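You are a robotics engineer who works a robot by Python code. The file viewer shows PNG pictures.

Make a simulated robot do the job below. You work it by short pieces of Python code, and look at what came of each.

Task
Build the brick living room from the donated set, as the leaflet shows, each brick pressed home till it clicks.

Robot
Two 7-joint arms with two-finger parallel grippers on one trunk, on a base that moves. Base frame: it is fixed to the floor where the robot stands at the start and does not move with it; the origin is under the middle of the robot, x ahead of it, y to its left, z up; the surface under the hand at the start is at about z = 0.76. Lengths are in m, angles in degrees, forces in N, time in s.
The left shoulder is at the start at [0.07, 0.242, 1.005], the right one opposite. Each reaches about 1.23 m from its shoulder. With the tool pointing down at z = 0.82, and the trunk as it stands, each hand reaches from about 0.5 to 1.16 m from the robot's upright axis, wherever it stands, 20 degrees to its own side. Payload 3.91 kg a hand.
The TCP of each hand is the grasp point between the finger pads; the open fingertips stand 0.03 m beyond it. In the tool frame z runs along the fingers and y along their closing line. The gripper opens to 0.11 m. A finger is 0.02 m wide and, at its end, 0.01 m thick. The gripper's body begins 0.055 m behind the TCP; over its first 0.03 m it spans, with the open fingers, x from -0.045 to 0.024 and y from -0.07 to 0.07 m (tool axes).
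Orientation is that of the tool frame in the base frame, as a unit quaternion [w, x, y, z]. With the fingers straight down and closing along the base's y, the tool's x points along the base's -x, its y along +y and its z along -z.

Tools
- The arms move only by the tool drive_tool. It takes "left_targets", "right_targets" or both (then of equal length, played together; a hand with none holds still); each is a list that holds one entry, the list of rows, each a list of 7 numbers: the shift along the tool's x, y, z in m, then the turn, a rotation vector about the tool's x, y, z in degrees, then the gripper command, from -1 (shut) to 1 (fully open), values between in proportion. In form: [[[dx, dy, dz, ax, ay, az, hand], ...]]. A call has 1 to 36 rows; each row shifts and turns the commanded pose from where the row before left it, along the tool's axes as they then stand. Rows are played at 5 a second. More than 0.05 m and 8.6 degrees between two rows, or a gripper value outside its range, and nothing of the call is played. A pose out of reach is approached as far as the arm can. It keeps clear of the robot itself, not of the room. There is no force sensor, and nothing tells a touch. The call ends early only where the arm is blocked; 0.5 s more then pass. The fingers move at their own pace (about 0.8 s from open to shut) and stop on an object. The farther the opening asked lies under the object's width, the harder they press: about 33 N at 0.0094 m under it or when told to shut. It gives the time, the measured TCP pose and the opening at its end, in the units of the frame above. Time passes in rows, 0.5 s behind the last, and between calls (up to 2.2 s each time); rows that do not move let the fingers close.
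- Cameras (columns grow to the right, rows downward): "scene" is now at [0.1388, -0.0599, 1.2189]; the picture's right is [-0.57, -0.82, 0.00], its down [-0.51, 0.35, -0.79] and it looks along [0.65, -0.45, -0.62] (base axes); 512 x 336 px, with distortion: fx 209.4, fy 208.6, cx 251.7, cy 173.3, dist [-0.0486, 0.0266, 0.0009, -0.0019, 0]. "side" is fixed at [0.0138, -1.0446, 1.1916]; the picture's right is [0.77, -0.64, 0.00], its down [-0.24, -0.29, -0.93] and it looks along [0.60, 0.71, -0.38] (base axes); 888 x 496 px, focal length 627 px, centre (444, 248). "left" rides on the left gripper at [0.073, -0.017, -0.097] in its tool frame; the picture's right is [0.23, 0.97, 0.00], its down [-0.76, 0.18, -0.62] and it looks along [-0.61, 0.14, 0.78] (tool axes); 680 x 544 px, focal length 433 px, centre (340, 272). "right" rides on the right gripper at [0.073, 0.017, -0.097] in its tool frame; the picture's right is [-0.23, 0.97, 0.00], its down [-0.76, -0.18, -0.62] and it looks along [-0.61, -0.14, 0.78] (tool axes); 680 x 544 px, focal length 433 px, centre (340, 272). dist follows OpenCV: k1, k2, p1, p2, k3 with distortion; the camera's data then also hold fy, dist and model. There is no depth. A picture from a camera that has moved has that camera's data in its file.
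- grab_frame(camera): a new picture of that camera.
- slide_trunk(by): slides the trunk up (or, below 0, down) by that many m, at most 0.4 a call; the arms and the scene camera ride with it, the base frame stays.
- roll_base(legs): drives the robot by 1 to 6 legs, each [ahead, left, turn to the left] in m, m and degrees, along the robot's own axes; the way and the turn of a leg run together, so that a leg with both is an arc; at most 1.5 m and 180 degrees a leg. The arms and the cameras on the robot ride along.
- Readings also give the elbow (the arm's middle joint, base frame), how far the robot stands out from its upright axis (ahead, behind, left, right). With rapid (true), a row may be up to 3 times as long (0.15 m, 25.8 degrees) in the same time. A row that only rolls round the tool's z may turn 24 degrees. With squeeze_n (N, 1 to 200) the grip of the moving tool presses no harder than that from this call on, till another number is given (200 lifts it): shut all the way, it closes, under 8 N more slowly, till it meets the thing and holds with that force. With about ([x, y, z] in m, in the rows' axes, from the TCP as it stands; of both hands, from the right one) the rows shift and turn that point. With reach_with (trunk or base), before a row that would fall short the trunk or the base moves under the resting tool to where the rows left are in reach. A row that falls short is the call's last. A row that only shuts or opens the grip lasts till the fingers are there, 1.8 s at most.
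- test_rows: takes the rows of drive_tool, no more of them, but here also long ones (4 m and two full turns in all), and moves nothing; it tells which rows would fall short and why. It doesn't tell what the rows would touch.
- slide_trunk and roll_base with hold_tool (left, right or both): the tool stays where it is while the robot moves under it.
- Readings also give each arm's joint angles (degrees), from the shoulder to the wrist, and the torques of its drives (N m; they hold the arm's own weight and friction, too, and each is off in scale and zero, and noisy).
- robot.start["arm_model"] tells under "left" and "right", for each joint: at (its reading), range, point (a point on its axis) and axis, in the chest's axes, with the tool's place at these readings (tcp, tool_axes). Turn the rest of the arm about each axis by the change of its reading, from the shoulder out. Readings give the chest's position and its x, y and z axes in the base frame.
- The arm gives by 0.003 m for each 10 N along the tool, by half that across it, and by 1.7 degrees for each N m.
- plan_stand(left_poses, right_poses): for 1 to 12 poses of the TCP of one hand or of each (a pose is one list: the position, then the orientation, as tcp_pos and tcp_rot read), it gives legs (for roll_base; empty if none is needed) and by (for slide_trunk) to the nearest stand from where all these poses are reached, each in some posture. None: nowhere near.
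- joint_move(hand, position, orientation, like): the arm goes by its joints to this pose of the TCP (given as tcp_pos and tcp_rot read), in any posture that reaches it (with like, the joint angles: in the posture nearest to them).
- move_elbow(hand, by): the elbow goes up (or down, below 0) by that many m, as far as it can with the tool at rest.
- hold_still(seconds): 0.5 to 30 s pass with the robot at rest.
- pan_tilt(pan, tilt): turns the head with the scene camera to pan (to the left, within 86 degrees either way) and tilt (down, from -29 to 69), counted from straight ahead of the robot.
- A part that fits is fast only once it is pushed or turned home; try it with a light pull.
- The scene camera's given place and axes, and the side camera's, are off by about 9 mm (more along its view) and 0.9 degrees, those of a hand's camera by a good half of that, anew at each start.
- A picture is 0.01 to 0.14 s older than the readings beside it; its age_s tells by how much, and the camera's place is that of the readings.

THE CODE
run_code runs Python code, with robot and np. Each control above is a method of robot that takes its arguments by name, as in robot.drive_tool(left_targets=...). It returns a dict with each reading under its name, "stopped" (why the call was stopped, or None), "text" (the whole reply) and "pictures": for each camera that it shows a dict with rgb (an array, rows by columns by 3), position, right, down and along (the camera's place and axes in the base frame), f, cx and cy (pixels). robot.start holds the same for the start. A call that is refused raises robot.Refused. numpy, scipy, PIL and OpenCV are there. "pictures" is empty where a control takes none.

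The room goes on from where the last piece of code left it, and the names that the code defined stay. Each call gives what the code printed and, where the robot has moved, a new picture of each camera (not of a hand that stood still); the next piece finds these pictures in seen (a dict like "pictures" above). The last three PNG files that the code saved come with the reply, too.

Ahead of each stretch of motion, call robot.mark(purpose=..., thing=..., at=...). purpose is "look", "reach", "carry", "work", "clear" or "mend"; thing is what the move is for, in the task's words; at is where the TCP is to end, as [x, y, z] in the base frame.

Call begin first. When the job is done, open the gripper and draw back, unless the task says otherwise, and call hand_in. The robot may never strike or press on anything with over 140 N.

Request:
begin()

```text
The code runs in /workdir/runs/start0.
clock: 0.0
left_tcp_pos: [0.7413, -0.1101, 1.077]
left_tcp_rot: [0.0, 0.0, 1.0, 0.001]
left_gripper_width: 0.1101
left_joint angles: [93.8, 12.5, -65.3, 88.9, 93.2, -115.3, 77.9]
left_joint torques: [47.95, 6.18, 17.48, 1.55, 0.13, 1.18, 1.26]
left_elbow: [0.6033, 0.3261, 1.0551]
right_tcp_pos: [0.477, -0.5697, 1.0071]
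right_tcp_rot: [-0.001, 0.001, 1.0, 0.0]
right_gripper_width: 0.1101
right_joint angles: [26.4, 117.1, -18.2, 124.8, 115.5, -84.6, 23.3]
right_joint torques: [9.6, 32.44, 16.26, -7.31, -0.07, 0.35, 0.12]
right_elbow: [-0.0027, -0.731, 1.2317]
trunk travel left (down, up): [-0.45, 0.49]
robot x, y, heading: [-0.0015, -0.0033, 0.0]
stands out: [0.796, 0.27, 0.411, 0.83]
chest position: [0.0063, -0.0035, 1.005]
chest axes: [[1.0, 0.0, -0.0074], [0.0, 1.0, 0.0043], [0.0074, -0.0043, 1.0]]
head pan, tilt: [-34.5, 37.6]
at 0 s; pictures: scene, right, left, side
```

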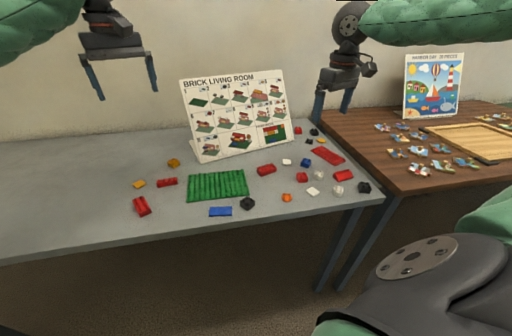

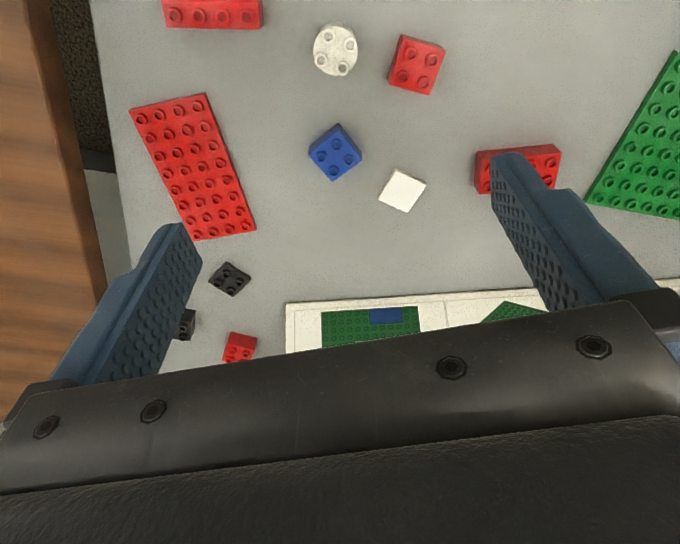

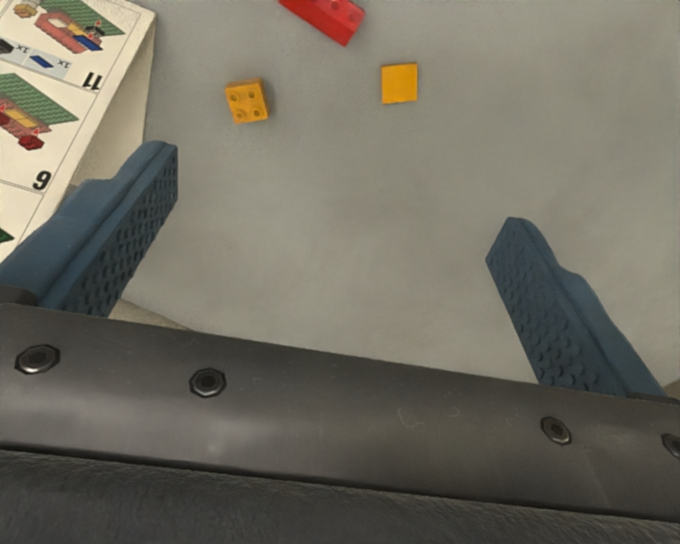

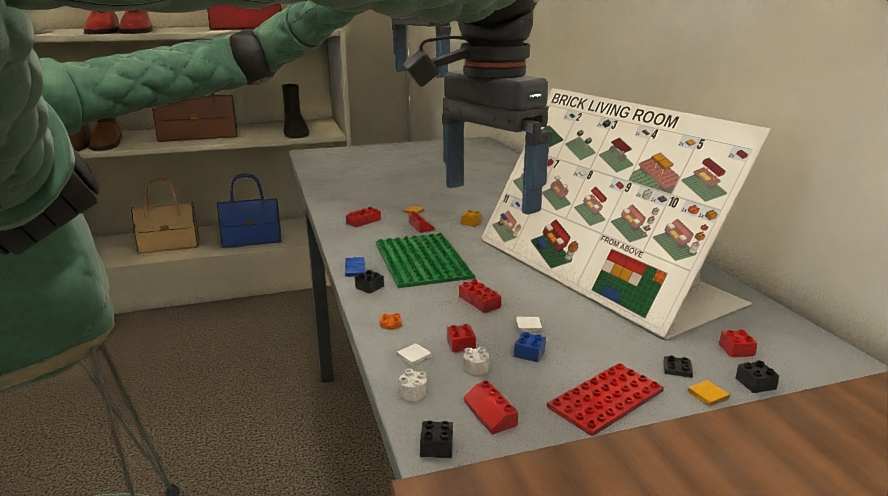

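```python
import numpy as np, cv2, os
from PIL import Image
print(os.getcwd())
print({k:(v if k not in('pictures',) else list(v)) for k,v in robot.start.items() if k!='text'})
P=robot.start['pictures']
for k,v in P.items():
    print(k,{a:b for a,b in v.items() if a!='rgb'}, v['rgb'].shape)
def crop(rgb,box,s,name):
    x0,y0,x1,y1=box
    im=cv2.resize(rgb[y0:y1,x0:x1],None,fx=s,fy=s,interpolation=cv2.INTER_CUBIC)
    Image.fromarray(im).save(name)
crop(P['side']['rgb'],(470,70,790,350),4,'a.png')
crop(P['scene']['rgb'],(120,60,390,230),5,'b.png')
crop(P['side']['rgb'],(320,190,800,470),3,'c.png')
```

```text
/workdir/runs/start0
{'stopped': None, 'clock': 0.0, 'left_tcp_pos': [0.7413, -0.1101, 1.077], 'left_tcp_rot': [0.0, 0.0, 1.0, 0.001], 'left_gripper_width': 0.1101, 'left_joint angles': [93.8, 12.5, -65.3, 88.9, 93.2, -115.3, 77.9], 'left_joint torques': [47.95, 6.18, 17.48, 1.55, 0.13, 1.18, 1.26], 'left_elbow': [0.6033, 0.3261, 1.0551], 'right_tcp_pos': [0.477, -0.5697, 1.0071], 'right_tcp_rot': [-0.001, 0.001, 1.0, 0.0], 'right_gripper_width': 0.1101, 'right_joint angles': [26.4, 117.1, -18.2, 124.8, 115.5, -84.6, 23.3], 'right_joint torques': [9.6, 32.44, 16.26, -7.31, -0.07, 0.35, 0.12], 'right_elbow': [-0.0027, -0.731, 1.2317], 'trunk travel left (down, up)': [-0.45, 0.49], 'robot x, y, heading': [-0.0015, -0.0033, 0.0], 'stands out': [0.796, 0.27, 0.411, 0.83], 'chest position': [0.0063, -0.0035, 1.005], 'chest axes': [[1.0, 0.0, -0.0074], [0.0, 1.0, 0.0043], [0.0074, -0.0043, 1.0]], 'head pan, tilt': [-34.5, 37.6], 'pictures': ['scene', 'right', 'left', 'side'], 'arm_model': {'left': {'at': [93.79, 12.49, -65.29, 88.89, 93.2, -115.3, 77.87], 'range': [[-66.0, 170.0], [-23.0, 147.0], [-147.0, 147.0], [2.0, 144.0], [-164.0, 164.0], [-115.0, 115.0], [-172.0,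 172.0]], 'point': [[0.0626, 0.1602, 0.0005], [0.0626, 0.2468, 0.0001], [0.2205, 0.2819, 0.0116], [0.5953, 0.3311, 0.0546], [0.6607, 0.1991, 0.1266], [0.7232, -0.0999, 0.2747], [0.7239, -0.1003, 0.2197]], 'axis': [[0.0, -1.0, 0.0043], [-0.0734, 0.0043, 0.9973], [-0.9737, -0.2166, -0.0707], [0.1569, -0.412, -0.8976], [-0.1841, 0.8807, -0.4364], [-0.9776, -0.2103, -0.0121], [-0.014, 0.0073, 0.9999]], 'slides': [False, False, False, False, False, False, False], 'tcp': [0.7258, -0.1013, 0.0848], 'tool_axes': [[-0.9999, -0.0001, -0.014], [0.0, 1.0, -0.0073], [0.014, -0.0073, -0.9999]]}, 'right': {'at': [26.43, 117.08, -18.22, 124.82, 115.48, -84.56, 23.29], 'range': [[-66.0, 170.0], [-23.0, 147.0], [-147.0, 147.0], [2.0, 144.0], [-164.0, 164.0], [-115.0, 115.0], [-172.0, 172.0]], 'point': [[0.0625, -0.1516, 0.0018], [0.0625, -0.2382, 0.0022], [0.0292, -0.3824, 0.0687], [-0.0126, -0.724, 0.2307], [0.1482, -0.6916, 0.2334], [0.4593, -0.5588, 0.2044], [0.46, -0.5593, 0.1494]], 'axis': [[0.0, -1.0, 0.0043], [-0.8922, -0.0019, -0.4517], [-0.2057, -0.8886, 0.41], [-0.103, 0.4363, 0.8939], [0.9164, 0.3911, -0.0853], [0.3935, -0.9192, 0.0128], [0.0138, -0.008, -0.9999]], 'slides': [False, False, False, False, False, False, False], 'tcp': [0.4619, -0.5604, 0.0145], 'tool_axes': [[-0.9999, 0.0019, -0.0138], [0.002, 1.0, -0.008], [0.0138, -0.008, -0.9999]]}}}
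scene {'position': array([ 0.1388, -0.0599,  1.2189]), 'right': array([-5.657e-01, -8.246e-01,  7.000e-04]), 'down': array([-0.5093,  0.3487, -0.7868]), 'along': array([ 0.6486, -0.4454, -0.6172]), 'f': 209.4, 'cx': 251.7, 'cy': 173.3, 'fy': 208.6, 'dist': array([-0.0486,  0.0266,  0.0009, -0.0019,  0.    ]), 'model': 'radial', 'age_s': 0.092} (336, 512, 3)
right {'position': array([ 0.4037, -0.5516,  1.1029]), 'right': array([ 2.316e-01,  9.728e-01, -6.000e-04]), 'down': array([ 0.761 , -0.1808,  0.6231]), 'along': array([ 0.606 , -0.1448, -0.7821]), 'f': 433.1, 'cx': 340.0, 'cy': 272.0, 'age_s': 0.096} (544, 680, 3)
left {'position': array([ 0.6685, -0.1266,  1.1722]), 'right': array([-0.2265,  0.974 ,  0.0022]), 'down': array([0.7629, 0.176 , 0.6221]), 'along': array([ 0.6055,  0.1425, -0.783 ]), 'f': 433.1, 'cx': 340.0, 'cy': 272.0, 'age_s': 0.078} (544, 680, 3)
side {'position': array([ 0.0138, -1.0446,  1.1916]), 'right': array([ 0.7655, -0.6435,  0.    ]), 'down': array([-0.244 , -0.2902, -0.9253]), 'along': array([ 0.5954,  0.7083, -0.3791]), 'f': 626.7, 'cx': 444.0, 'cy': 248.0, 'age_s': 0.094} (496, 888, 3)
at 0 s; pictures: a.png, b.png, c.png
```

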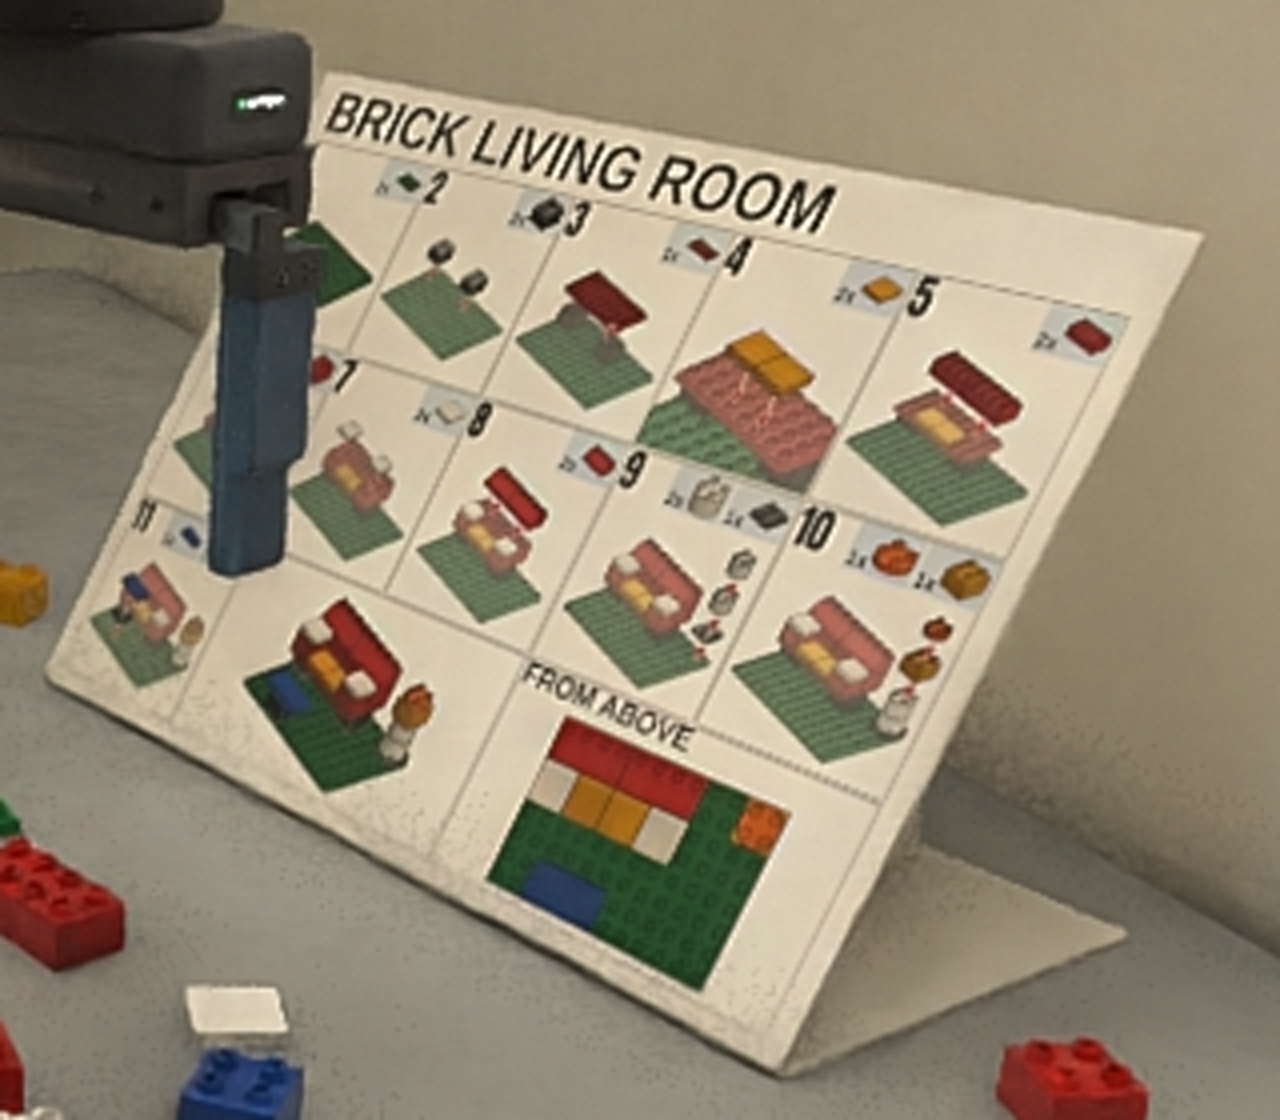

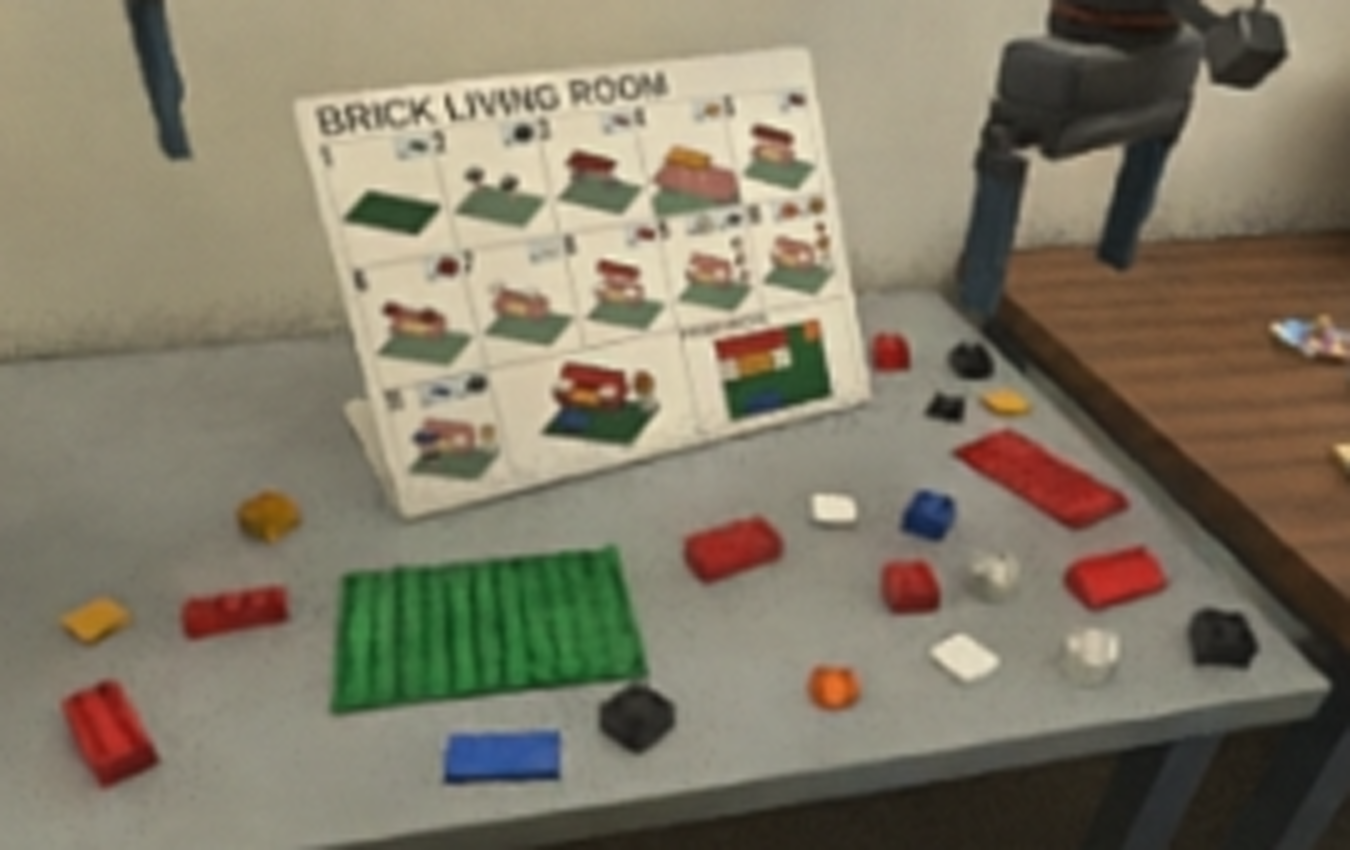

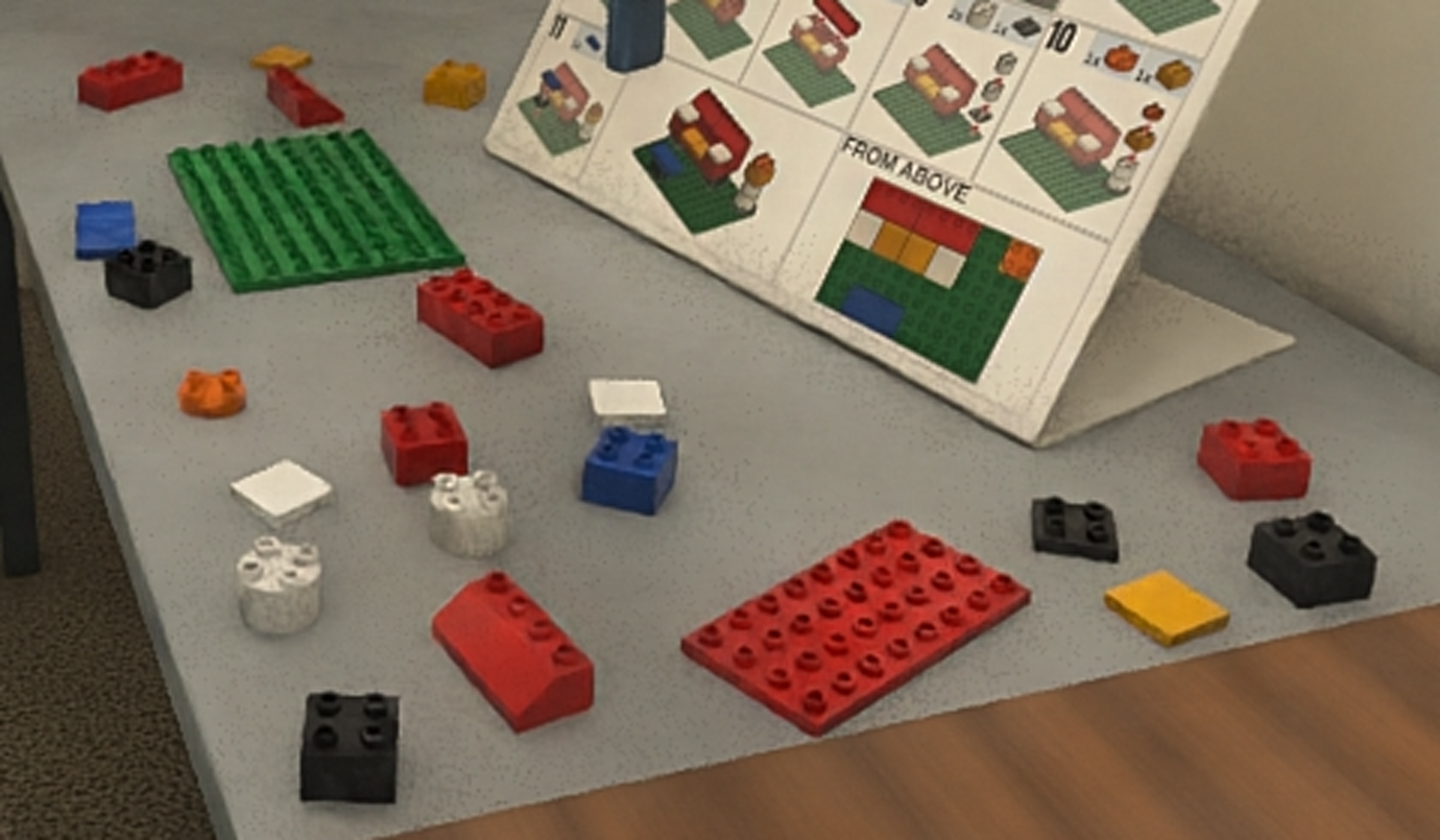

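```python
from scipy.spatial.transform import Rotation as Rot
np.set_printoptions(precision=4,suppress=True,linewidth=160)
def ray(c,u,v):
    if 'dist' in c and c.get('dist') is not None:
        K=np.array([[c['f'],0,c['cx']],[0,c.get('fy',c['f']),c['cy']],[0,0,1]])
        x,y=cv2.undistortPoints(np.array([[[u,v]]],float),K,np.array(c['dist']))[0,0]
    else:
        x,y=(u-c['cx'])/c['f'],(v-c['cy'])/c['f']
    d=np.array(c['right'])*x+np.array(c['down'])*y+np.array(c['along'])
    return np.array(c['position']),d/np.linalg.norm(d)
def onz(c,u,v,z):
    o,d=ray(c,u,v); return o+d*(z-o[2])/d[2]
def tri(*obs):
    A=np.zeros((3,3));b=np.zeros(3);R=[ray(*o) for o in obs]
    for o,d in R:
        M=np.eye(3)-np.outer(d,d);A+=M;b+=M@o
    p=np.linalg.solve(A,b)
    return p,[np.linalg.norm(np.cross(p-o,d)) for o,d in R]
def proj(c,X):
    X=np.atleast_2d(X)-np.array(c['position'])
    x=X@np.array(c['right']);y=X@np.array(c['down']);z=X@np.array(c['along'])
    if 'dist' in c and c.get('dist') is not None:
        K=np.array([[c['f'],0,c['cx']],[0,c.get('fy',c['f']),c['cy']],[0,0,1]])
        return cv2.projectPoints(np.c_[x,y,z],np.zeros(3),np.zeros(3),K,np.array(c['dist']))[0][:,0]
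    return np.c_[c['cx']+c['f']*x/z,c['cy']+c['f']*y/z]
S=P['side'];C=P['scene'];Rr=P['right'];L=P['left']
def cs(x,y): return (S,320+x/3,190+y/3)
def cc(x,y): return (C,120+x/5,60+y/5)
print('plate corners')
for a,b in [((168,152),(333,712)),((366,130),(345,574)),((463,262),(617,547)),((236,291),(646,675))]:
    print(tri(cs(*a),cc(*b)), onz(*cs(*a),0.76), onz(*cc(*b),0.76))
print('leaflet')
def ca(x,y): return (S,470+x/4,70+y/4)
for a,b in [((45,680),(405,518)),((783,1077),(871,402)),((1203,235),(806,47)),((330,73),(295,98))]:
    print(tri(ca(*a),cc(*b)))
print('white tile',tri(cs(627,397),cc(834,508),(Rr,402,190)))
print('blue',tri(cs(632,448),cc(930,503),(Rr,335,151)))
print('yellow tile',tri(cs(281,55),cc(96,617),(L,399,82)))
for n,p in [('redplate',[(129,109),(206,93),(257,229),(195,239)])]:
    q=np.array([onz(Rr,*a,0.765) for a in p]);print(q,np.linalg.norm(q-np.roll(q,1,0),axis=1))
def ortho(c,x0,x1,y0,y1,z,res=0.0005):
    xs=np.arange(x1,x0,-res);ys=np.arange(y1,y0,-res)
    Y,X=np.meshgrid(ys,xs)
    uv=proj(c,np.c_[X.ravel(),Y.ravel(),np.full(X.size,z)]).astype(np.float32)
    return cv2.remap(c['rgb'],uv[:,0].reshape(X.shape),uv[:,1].reshape(X.shape),cv2.INTER_CUBIC)
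Image.fromarray(ortho(S,0.15,1.0,-0.9,0.1,0.765,0.001)).save('a.png')
Image.fromarray(ortho(C,0.15,1.0,-0.9,0.1,0.765,0.001)).save('b.png')
```

```text
plate corners
(array([ 0.6059, -0.1463,  0.7682]), [np.float64(0.00011358708184697924), np.float64(0.00011358708184679886)]) [ 0.6176 -0.1287  0.76  ] [ 0.6142 -0.1478  0.76  ]
(array([ 0.7205, -0.1995,  0.7718]), [np.float64(0.001845340531710862), np.float64(0.0018453405317107692)]) [ 0.7367 -0.1787  0.76  ] [ 0.7389 -0.2038  0.76  ]
(array([ 0.645 , -0.3727,  0.7663]), [np.float64(0.0033473665331661476), np.float64(0.0033473665331662035)]) [ 0.6483 -0.3666  0.76  ] [ 0.6571 -0.3792  0.76  ]
(array([ 0.5307, -0.32  ,  0.7627]), [np.float64(0.0009097737756752548), np.float64(0.0009097737756754206)]) [ 0.5325 -0.3164  0.76  ] [ 0.5342 -0.322   0.76  ]
leaflet
(array([ 0.7636, -0.2621,  0.7673]), [np.float64(0.0028572343055879848), np.float64(0.0028572343055877814)])
(array([ 0.7069, -0.6789,  0.763 ]), [np.float64(0.00014242438638050966), np.float64(0.00014242438638069224)])
(array([ 0.8524, -0.6998,  1.0283]), [np.float64(0.0002751926085430102), np.float64(0.00027519260854288574)])
(array([ 0.9094, -0.2847,  1.0315]), [np.float64(0.0022014975407516524), np.float64(0.0022014975407516723)])
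white tile (array([ 0.5935, -0.5376,  0.7671]), [np.float64(0.0015930377719433134), np.float64(0.004438920483237865), np.float64(0.005570285999210332)])
blue (array([ 0.542 , -0.5851,  0.7817]), [np.float64(0.0017817271863127045), np.float64(0.00567988983964855), np.float64(0.006892435577296991)])
yellow tile (array([ 0.7631, -0.0507,  0.7742]), [np.float64(0.003437772116082157), np.float64(0.005025560952516812), np.float64(0.0041411303136490605)])
[[ 0.4724 -0.7347  0.765 ]
 [ 0.4752 -0.6722  0.765 ]
 [ 0.5983 -0.677   0.765 ]
 [ 0.5954 -0.7377  0.765 ]] [0.123  0.0625 0.1233 0.0607]
at 0 s; pictures: a.png, b.png
```

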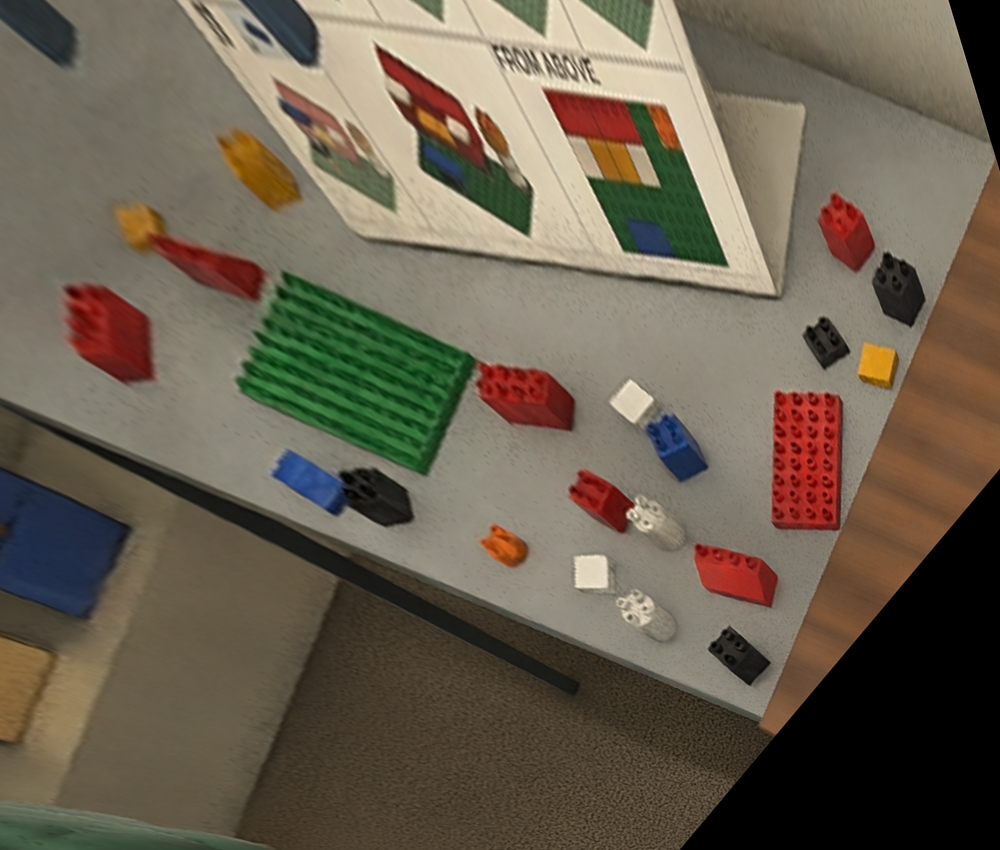

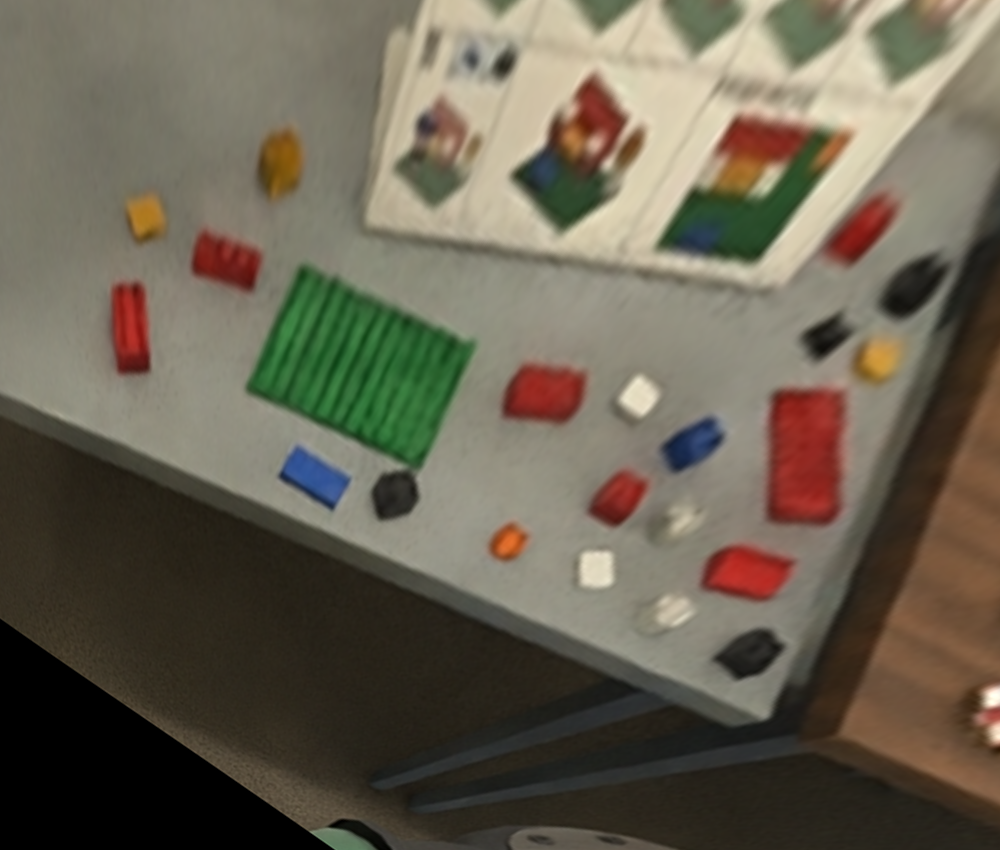

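```python
def rect(c,pts,W=2100,H=1500):
    M=cv2.getPerspectiveTransform(np.float32(pts),np.float32([[0,0],[W,0],[W,H],[0,H]]))
    return cv2.warpPerspective(c['rgb'],M,(W,H),flags=cv2.INTER_LANCZOS4)
pts=[(470+x/4-0.4,70+y/4-0.4) for x,y in [(330,73),(1203,235),(783,1077),(45,680)]]
lf=rect(S,pts)
Image.fromarray(lf).resize((1680,1200)).save('a.png')
Image.fromarray(lf[950:1480,400:2050]).save('b.png')
Image.fromarray(cv2.resize(np.rot90(L['rgb'][0:300,0:180],2),None,fx=4,fy=4,interpolation=cv2.INTER_CUBIC)).save('c.png')
```

```text
at 0 s; pictures: a.png, b.png, c.png
```

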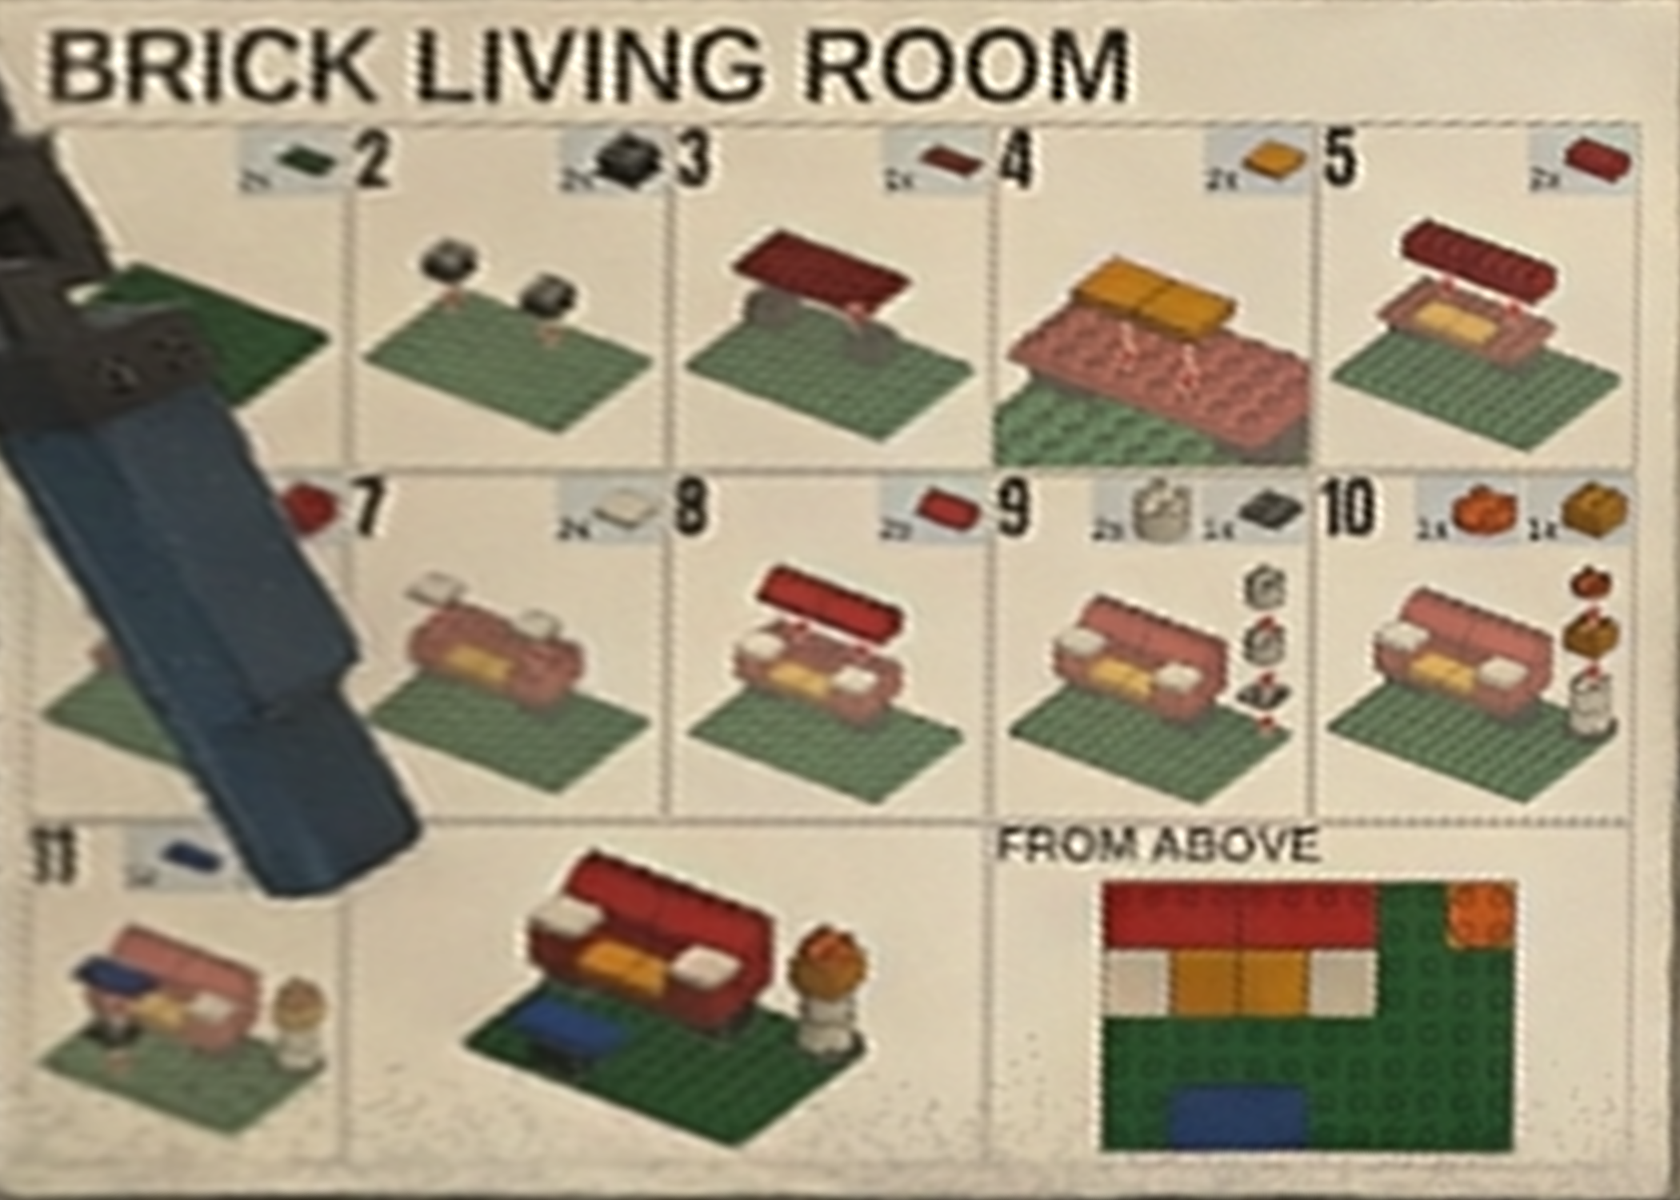

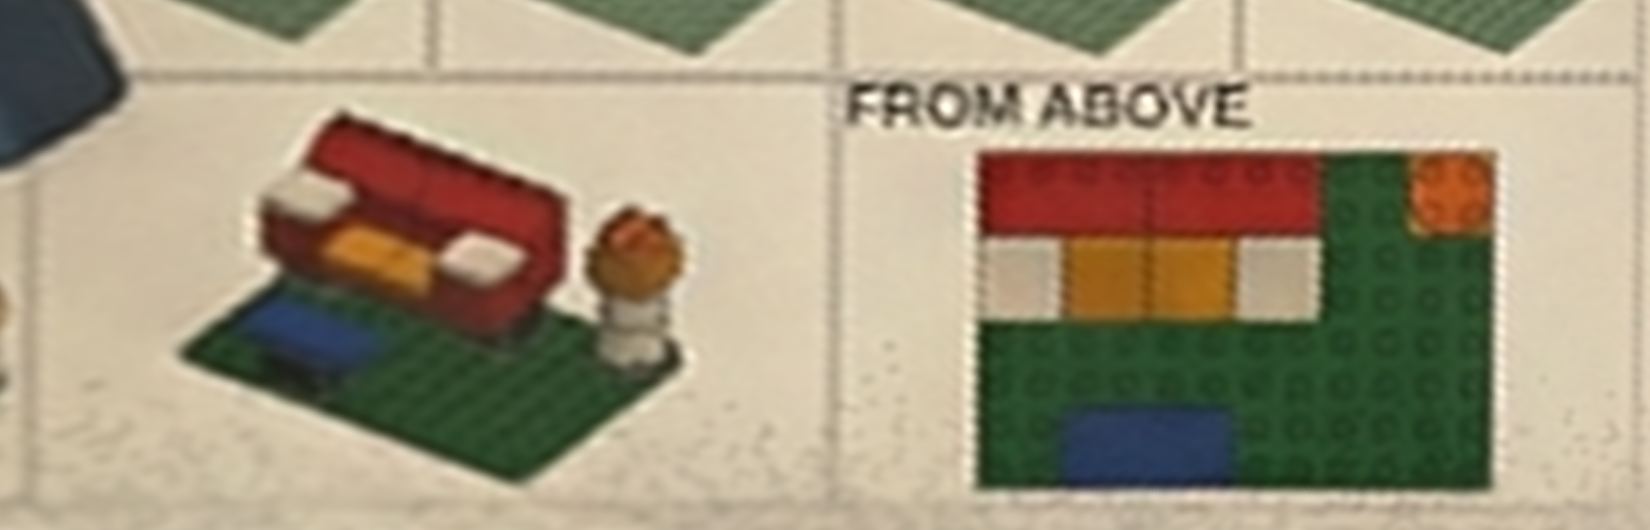

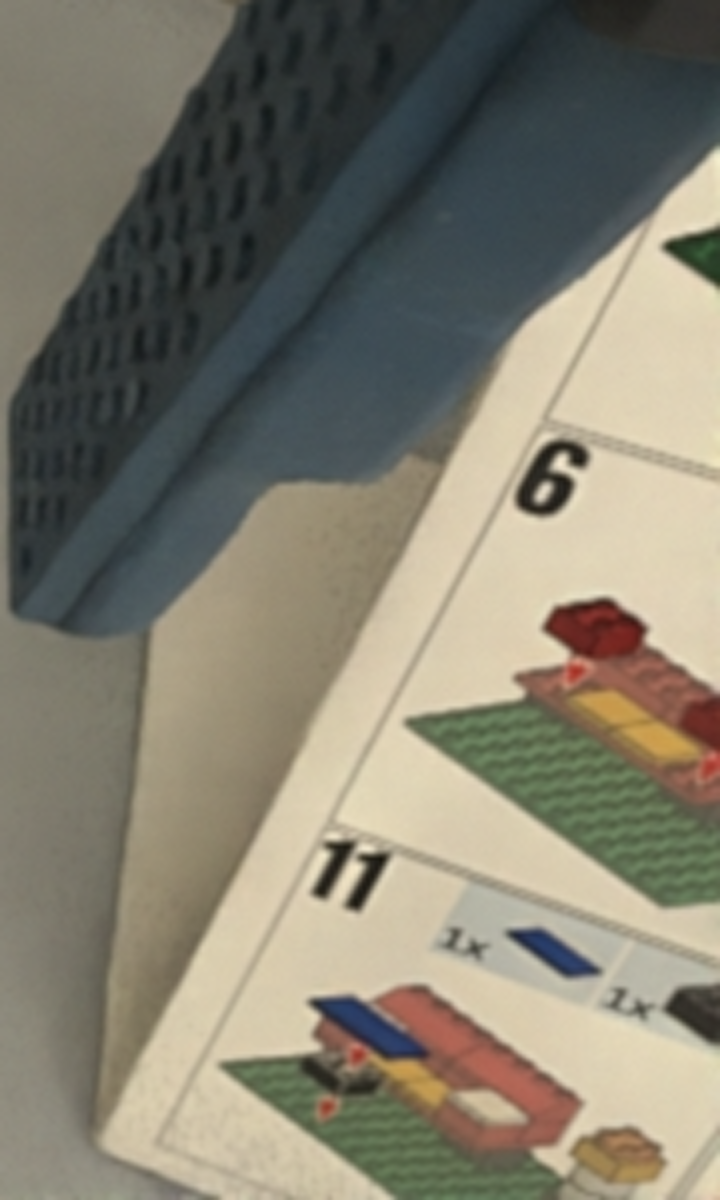

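```python
from scipy.spatial.transform import Slerp
import pickle,time
R0=np.array([[-1,0,0],[0,1,0],[0,0,-1.]])
def Rz(a): return Rot.from_euler('z',a,degrees=True).as_matrix()
def Ry(a): return Rot.from_euler('y',a,degrees=True).as_matrix()
def RT(yaw,pitch=0): return Rz(yaw)@Ry(-pitch)@R0
def q2R(q): return Rot.from_quat([q[1],q[2],q[3],q[0]]).as_matrix()
def R2q(R):
    x,y,z,w=Rot.from_matrix(R).as_quat(); return [w,x,y,z]
def yawof(R):
    y=R[:,1]; return np.degrees(np.arctan2(-y[0],y[1]))
def camR(c): return np.c_[c['right'],c['down'],c['along']]
st=robot.start
CMD={h:[np.array(st[h+'_tcp_pos']),RT(0),1.0] for h in('left','right')}
for h in('left','right'):
    R=q2R(st[h+'_tcp_rot']);c=P[h]
    print(h,R.T@(c['position']-np.array(st[h+'_tcp_pos'])),'\n',R.T@camR(c))
def gw(w): return float(np.clip(w/0.055-1,-1,1))
def mkrows(h,poses):
    p,R,g=CMD[h];rows=[]
    for p2,R2,g2 in poses:
        rows.append([*map(float,R.T@(p2-p)),*map(float,Rot.from_matrix(R.T@R2).as_rotvec(degrees=True)),float(g2)])
        p,R=p2,R2
    return rows
def curve(p0,vias,p1,r=0.05,n=400):
    pts=[np.array(p0,float)]+[np.array(v,float) for v in vias]+[np.array(p1,float)]
    out=[pts[0]]
    for i in range(1,len(pts)-1):
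        a,b,c=pts[i-1],pts[i],pts[i+1]
        la,lc=np.linalg.norm(a-b),np.linalg.norm(c-b)
        ra=min(r,la*(0.5 if i>1 else 0.75));rc=min(r,lc*(0.5 if i<len(pts)-2 else 0.75))
        s=b+(a-b)/max(la,1e-9)*ra;e=b+(c-b)/max(lc,1e-9)*rc
        for t in np.linspace(0,1,20): out.append((1-t)**2*s+2*t*(1-t)*b+t*t*e)
    out.append(pts[-1]);out=np.array(out)
    d=np.r_[0,np.cumsum(np.linalg.norm(np.diff(out,axis=0),axis=1))]
    return (lambda s:np.array([np.interp(s*d[-1],d,out[:,k]) for k in range(3)])),d[-1]
def ease(t,a=0.25):
    t=np.clip(t,0,1);v=1/(1-a)
    return np.where(t<a,v*t*t/(2*a),np.where(t>1-a,1-v*(1-t)**2/(2*a),v*(t-a/2)))
def plan(h,p1,yaw=None,pitch=0,g=None,vias=(),vmax=0.04,wmax=8.2,tw=(0,1),gwin=(0,0.6),n=None,r=0.05,R1=None,start=None):
    p0,Ra,g0=start or CMD[h]
    f,Ln=curve(p0,vias,p1,r)
    if g is None:g=g0
    y0=YAW[h] if start is None else yawof(Ra)
    if yaw is None: yaw=y0
    Rb=RT(yaw,pitch) if R1 is None else R1
    sl=Slerp([0,1],Rot.from_matrix([Rz(-y0)@Ra,Rz(-yaw)@Rb]))
    for N in ([n] if n else range(1,200)):
        ts=np.arange(0,N+1)/N;ps=[f(s) for s in ease(ts)]
        ws=ease((ts-tw[0])/(tw[1]-tw[0]),0.15)
        Rs=[Rz(y0+(yaw-y0)*w)@sl(float(np.clip(w,0,1))).as_matrix() for w in ws]
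        dp=max(np.linalg.norm(np.diff(ps,axis=0),axis=1));dr=max(np.degrees(Rot.from_matrix(Rs[i].T@Rs[i+1]).magnitude()) for i in range(N))
        if dp<=vmax and dr<=wmax:break
    gs=g0+(g-g0)*np.clip((ts-gwin[0])/(gwin[1]-gwin[0]),0,1)
    return [(ps[i],Rs[i],gs[i]) for i in range(1,N+1)]
YAW={'left':0.,'right':0.}
LOG=[dict(tag='start',r={k:v for k,v in st.items() if k!='pictures'},pics=P,cmd=[x for x in CMD['right']])]
def play(right=None,left=None,tag='',quiet=False,**kw):
    global last
    a={}
    for h,ps in(('right',right),('left',left)):
        if ps is not None:a[h+'_targets']=[mkrows(h,ps)]
    r=robot.drive_tool(**a,**kw);last=r
    for h,ps in(('right',right),('left',left)):
        if ps is None:continue
        for p_,R_,g_ in ps:
            YAW[h]+=(yawof(R_)-YAW[h]+180)%360-180
        CMD[h]=list(ps[-1])
        Rm=q2R(r[h+'_tcp_rot']);e=np.array(r[h+'_tcp_pos'])-CMD[h][0]
        if not quiet:print(f"[{len(LOG)}] {tag} {h} t={r['clock']} pos",r[h+'_tcp_pos'],'err mm',np.round(e*1e3,1),'rot err',np.round(Rot.from_matrix(Rm@CMD[h][1].T).as_rotvec(degrees=True),2),'w',r[h+'_gripper_width'],'stopped',r['stopped'])
    LOG.append(dict(tag=tag,r={k:v for k,v in r.items() if k!='pictures'},pics=r['pictures'],cmd=[x for x in CMD['right']]))
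    return r
def test(h,ps):
    return robot.test_rows(**{h+'_targets':[mkrows(h,ps)]})['text']
Rm=q2R(st['right_tcp_rot']);CT=Rm.T@(P['right']['position']-np.array(st['right_tcp_pos']));CR=Rm.T@camR(P['right'])
def simcam(p,R):
    M=R@CR;return dict(position=p+R@CT,right=M[:,0],down=M[:,1],along=M[:,2],f=433.1,cx=340.,cy=272.)
TL,TR,BR,BL=map(np.array,[(0.9094,-0.2847,1.0315),(0.8524,-0.6998,1.0283),(0.7069,-0.6789,0.763),(0.7636,-0.2621,0.7673)])
def lp(a,b): return TL+a*(TR-TL)+b*(BL-TL)
for p,yaw,pit in [((0.72,-0.385,1.02),0,22),((0.71,-0.385,1.01),3,24)]:
    c=simcam(np.array(p),RT(yaw,pit))
    print(np.round(proj(c,[lp(.21,.17),lp(.39,.17),lp(.21,.38),lp(.39,.38),lp(.02,.7),lp(.2,.7),lp(.02,.96),lp(.2,.96),lp(.16,.12)])).tolist())
for p,yaw in [((0.67,-0.03,0.80),0),((0.775,-0.045,0.80),10),((0.82,-0.18,0.8),0),((0.755,-0.75,0.8),80),((0.755,-0.75,0.8),-90),((0.34,-0.65,0.8),-40),((0.68,-0.2,0.83),66),((0.68,-0.2,0.83),-114),((0.455,-0.41,0.8),-24)]:
    print(p,yaw,test('right',[(np.array(p),RT(yaw),1)])[:400])
```

```text
left [ 0.0728 -0.0163 -0.0952] 
 [[ 0.2265 -0.7629 -0.6055]
 [ 0.974   0.1772  0.1409]
 [-0.0003 -0.6217  0.7833]]
right [ 0.0735  0.018  -0.0957] 
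 [[-0.2297 -0.7601 -0.6079]
 [ 0.9733 -0.1793 -0.1436]
 [ 0.0001 -0.6246  0.7809]]
[[414.0, 335.0], [293.0, 347.0], [403.0, 232.0], [282.0, 246.0], [515.0, 62.0], [393.0, 77.0], [501.0, -64.0], [380.0, -49.0], [450.0, 356.0]]
[[403.0, 349.0], [284.0, 359.0], [394.0, 249.0], [275.0, 259.0], [508.0, 84.0], [388.0, 94.0], [498.0, -43.0], [378.0, -34.0], [437.0, 369.0]]
(0.67, -0.03, 0.8) 0 every row is in reach
(0.775, -0.045, 0.8) 10 right hand would fall short: row 1 (row 1: the arm would meet the other arm; short by 0.177 m and 2.0 degrees; another posture of the arm reaches the last pose; with reach_with the robot looks for a place from which the rows are in reach)
(0.82, -0.18, 0.8) 0 every row is in reach
(0.755, -0.75, 0.8) 80 every row is in reach
(0.755, -0.75, 0.8) -90 every row is in reach
(0.34, -0.65, 0.8) -40 every row is in reach
(0.68, -0.2, 0.83) 66 every row is in reach
(0.68, -0.2, 0.83) -114 every row is in reach
(0.455, -0.41, 0.8) -24 every row is in reach
at 0 s; pictures: scene, side
```

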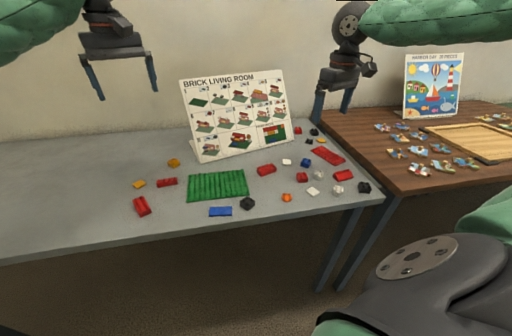

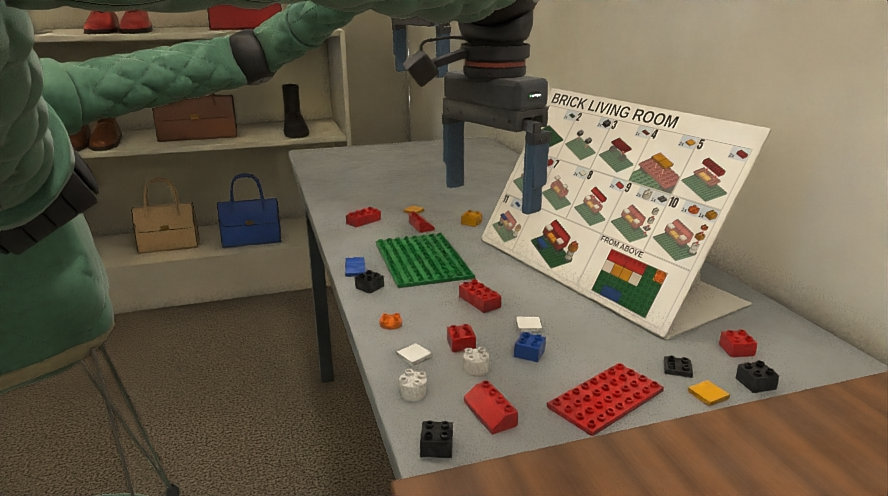

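```python
print('shelf foot',onz(S,300,287,0),onz(S,130,312,0),'table far end',onz(S,290,152,0.762))
pr=np.array([0.735,-0.375,1.02])
c=simcam(pr,RT(0,28))
print(np.round(proj(c,[lp(.21,.17),lp(.39,.17),lp(.21,.38),lp(.39,.38),lp(.02,.7),lp(.2,.7),lp(.16,.12)])).tolist())
a=plan('right',pr,0,28,vmax=0.04)
b=plan('left',(0.66,0.25,1.06),0,n=None,vmax=0.045)
N=max(len(a),len(b));a=plan('right',pr,0,28,n=N);b=plan('left',(0.66,0.25,1.06),0,n=N)
print(N,robot.test_rows(right_targets=[mkrows('right',a)],left_targets=[mkrows('left',b)])['text'])
if onz(S,130,312,0)[1]>0.95:
    robot.mark(purpose='look',thing='leaflet',at=pr.tolist())
    r=play(a,b,'leaflet1');print(r['text'])
    Image.fromarray(cv2.resize(np.rot90(r['pictures']['right']['rgb'][0:380,120:560],2),None,fx=3.5,fy=3.5,interpolation=cv2.INTER_CUBIC)).save('a.png')
```

```text
shelf foot [1.1171 1.2424 0.    ] [0.4842 1.4742 0.    ] table far end [0.8186 0.604  0.762 ]
[[391.0, 304.0], [266.0, 319.0], [379.0, 197.0], [252.0, 213.0], [502.0, 6.0], [368.0, 24.0], [428.0, 325.0]]
11 every row is in reach
[1] leaflet1 right t=3.4 pos [0.7314, -0.3759, 1.0207] err mm [-3.6 -0.9  0.7] rot err [ 0.06  0.23 -0.22] w 0.1101 stopped None
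[1] leaflet1 left t=3.4 pos [0.6591, 0.252, 1.0614] err mm [-0.9  2.   1.4] rot err [0.11 0.11 0.  ] w 0.1101 stopped None
clock: 3.4
left_tcp_pos: [0.6591, 0.252, 1.0614]
left_tcp_rot: [-0.001, 0.0, 1.0, 0.001]
left_gripper_width: 0.1101
left_joint angles: [108.0, 54.3, -83.3, 113.6, 108.3, -104.8, 62.3]
left_joint torques: [32.98, 0.67, 16.02, -2.86, 0.13, 0.98, 1.33]
left_elbow: [0.396, 0.6599, 1.1152]
right_tcp_pos: [0.7314, -0.3759, 1.0207]
right_tcp_rot: [0.24, 0.002, 0.971, 0.0]
right_gripper_width: 0.1101
right_joint angles: [-20.9, 131.5, 23.0, 116.7, 101.9, -49.9, 48.3]
right_joint torques: [28.35, 24.1, 15.38, -10.57, -0.3, 0.57, 0.1]
right_elbow: [0.2352, -0.6378, 1.3384]
left joints allow a turn about the tool's z of: [230.0, -110.0]
right joints allow a turn about the tool's z of: [130.0, -220.0]
trunk travel left (down, up): [-0.45, 0.49]
robot x, y, heading: [-0.0015, -0.0033, 0.0]
stands out: [0.755, 0.27, 0.745, 0.739]
chest position: [0.0073, -0.0011, 1.0051]
chest axes: [[1.0, 0.0001, -0.0078], [-0.0001, 1.0, 0.0003], [0.0078, -0.0003, 1.0]]
head pan, tilt: [-34.5, 37.6]
Traceback (most recent call last):
  File "code5", line 13, in <module>
    Image.fromarray(cv2.resize(np.rot90(r['pictures']['right']['rgb'][0:380,120:560],2),None,fx=3.5,fy=3.5,interpolation=cv2.INTER_CUBIC)).save('a.png')
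                                        ~~~~~~~~~~~~~^^^^^^^^^
KeyError: 'right'
at 3 s; pictures: scene, right, left, side
```

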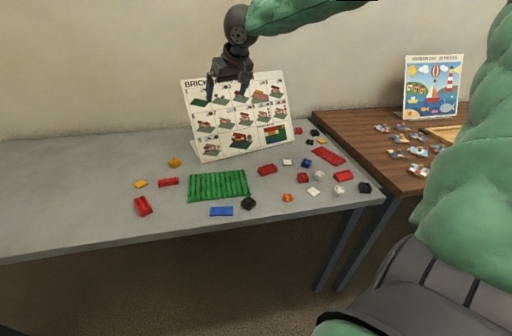

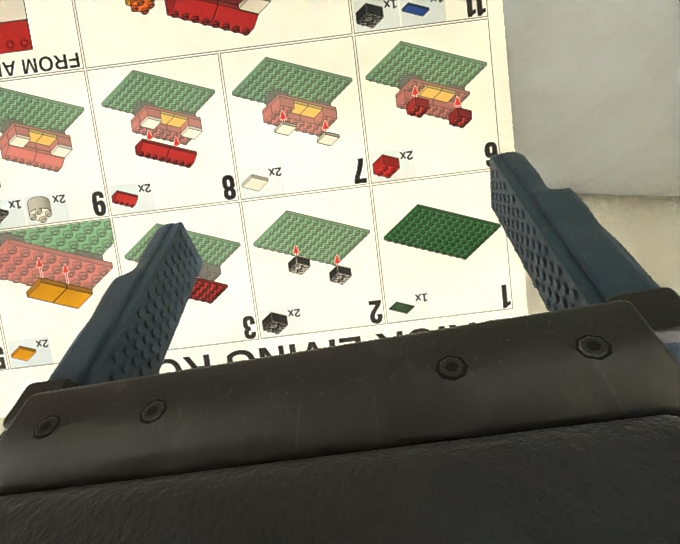

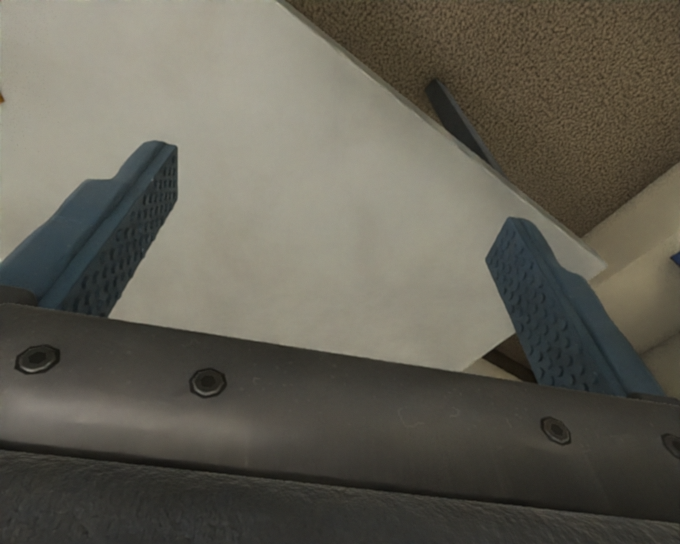

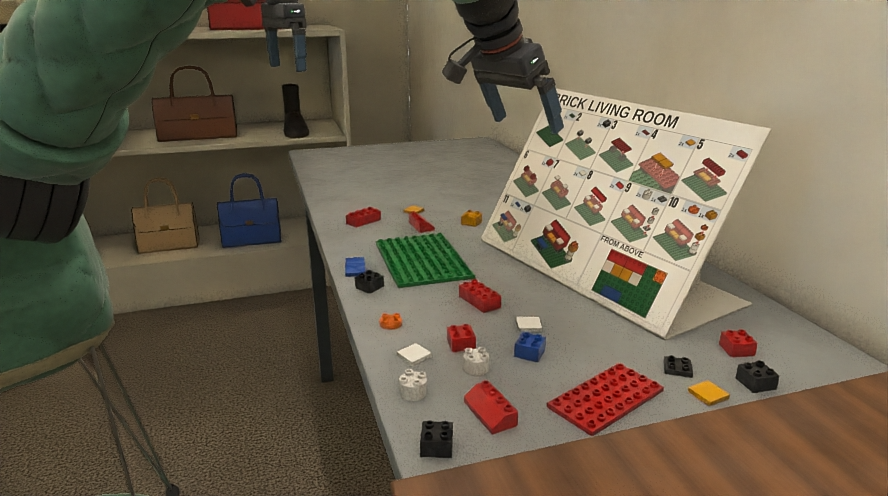

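```python
g=robot.grab_frame(camera='right')
print(g['text']);print({k:v for k,v in g['pictures']['right'].items() if k!='rgb'})
print({k:v for k,v in seen['right'].items() if k!='rgb'})
Rm=q2R(last['right_tcp_rot']);print(Rm.T@(seen['right']['position']-np.array(last['right_tcp_pos'])),Rm.T@camR(seen['right']))
F=[dict(tag='start',cam=P['right'],r=st,side=P['side'])]
F.append(dict(tag='leaflet1',cam=g['pictures']['right'],r=last,side=seen['side']))
c=g['pictures']['right']
def leafview(c,a0,a1,b0,b1,res=0.0001):
    A,B=np.meshgrid(np.arange(a0,a1,res/0.42),np.arange(b0,b1,res/0.303))
    X=TL+A.reshape(-1,1)*(TR-TL)+B.reshape(-1,1)*(BL-TL)
    uv=proj(c,X).astype(np.float32)
    return cv2.remap(c['rgb'],uv[:,0].reshape(A.shape),uv[:,1].reshape(A.shape),cv2.INTER_LANCZOS4)
Image.fromarray(leafview(c,0.0,0.7,0.08,0.82,0.0002)).save('a.png')
s2=leafview(c,0.18,0.42,0.10,0.40,0.00008)
Image.fromarray(s2).save('b.png')
```

```text
taken
{'position': array([ 0.6231, -0.3588,  1.072 ]), 'right': array([0.2026, 0.9735, 0.1056]), 'down': array([ 0.3824, -0.1779,  0.9067]), 'along': array([ 0.9015, -0.1433, -0.4083]), 'f': 433.1, 'cx': 340.0, 'cy': 272.0, 'age_s': 0.084}
{'position': array([ 0.6231, -0.3588,  1.072 ]), 'right': array([0.2026, 0.9735, 0.1056]), 'down': array([ 0.3824, -0.1779,  0.9067]), 'along': array([ 0.9015, -0.1433, -0.4083]), 'f': 433.1, 'cx': 340.0, 'cy': 272.0, 'age_s': 0.084}
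[ 0.072   0.0167 -0.0959] [[-0.2247 -0.7615 -0.608 ]
 [ 0.9744 -0.1755 -0.1402]
 [ 0.     -0.624   0.7814]]
at 3 s; pictures: a.png, b.png
```

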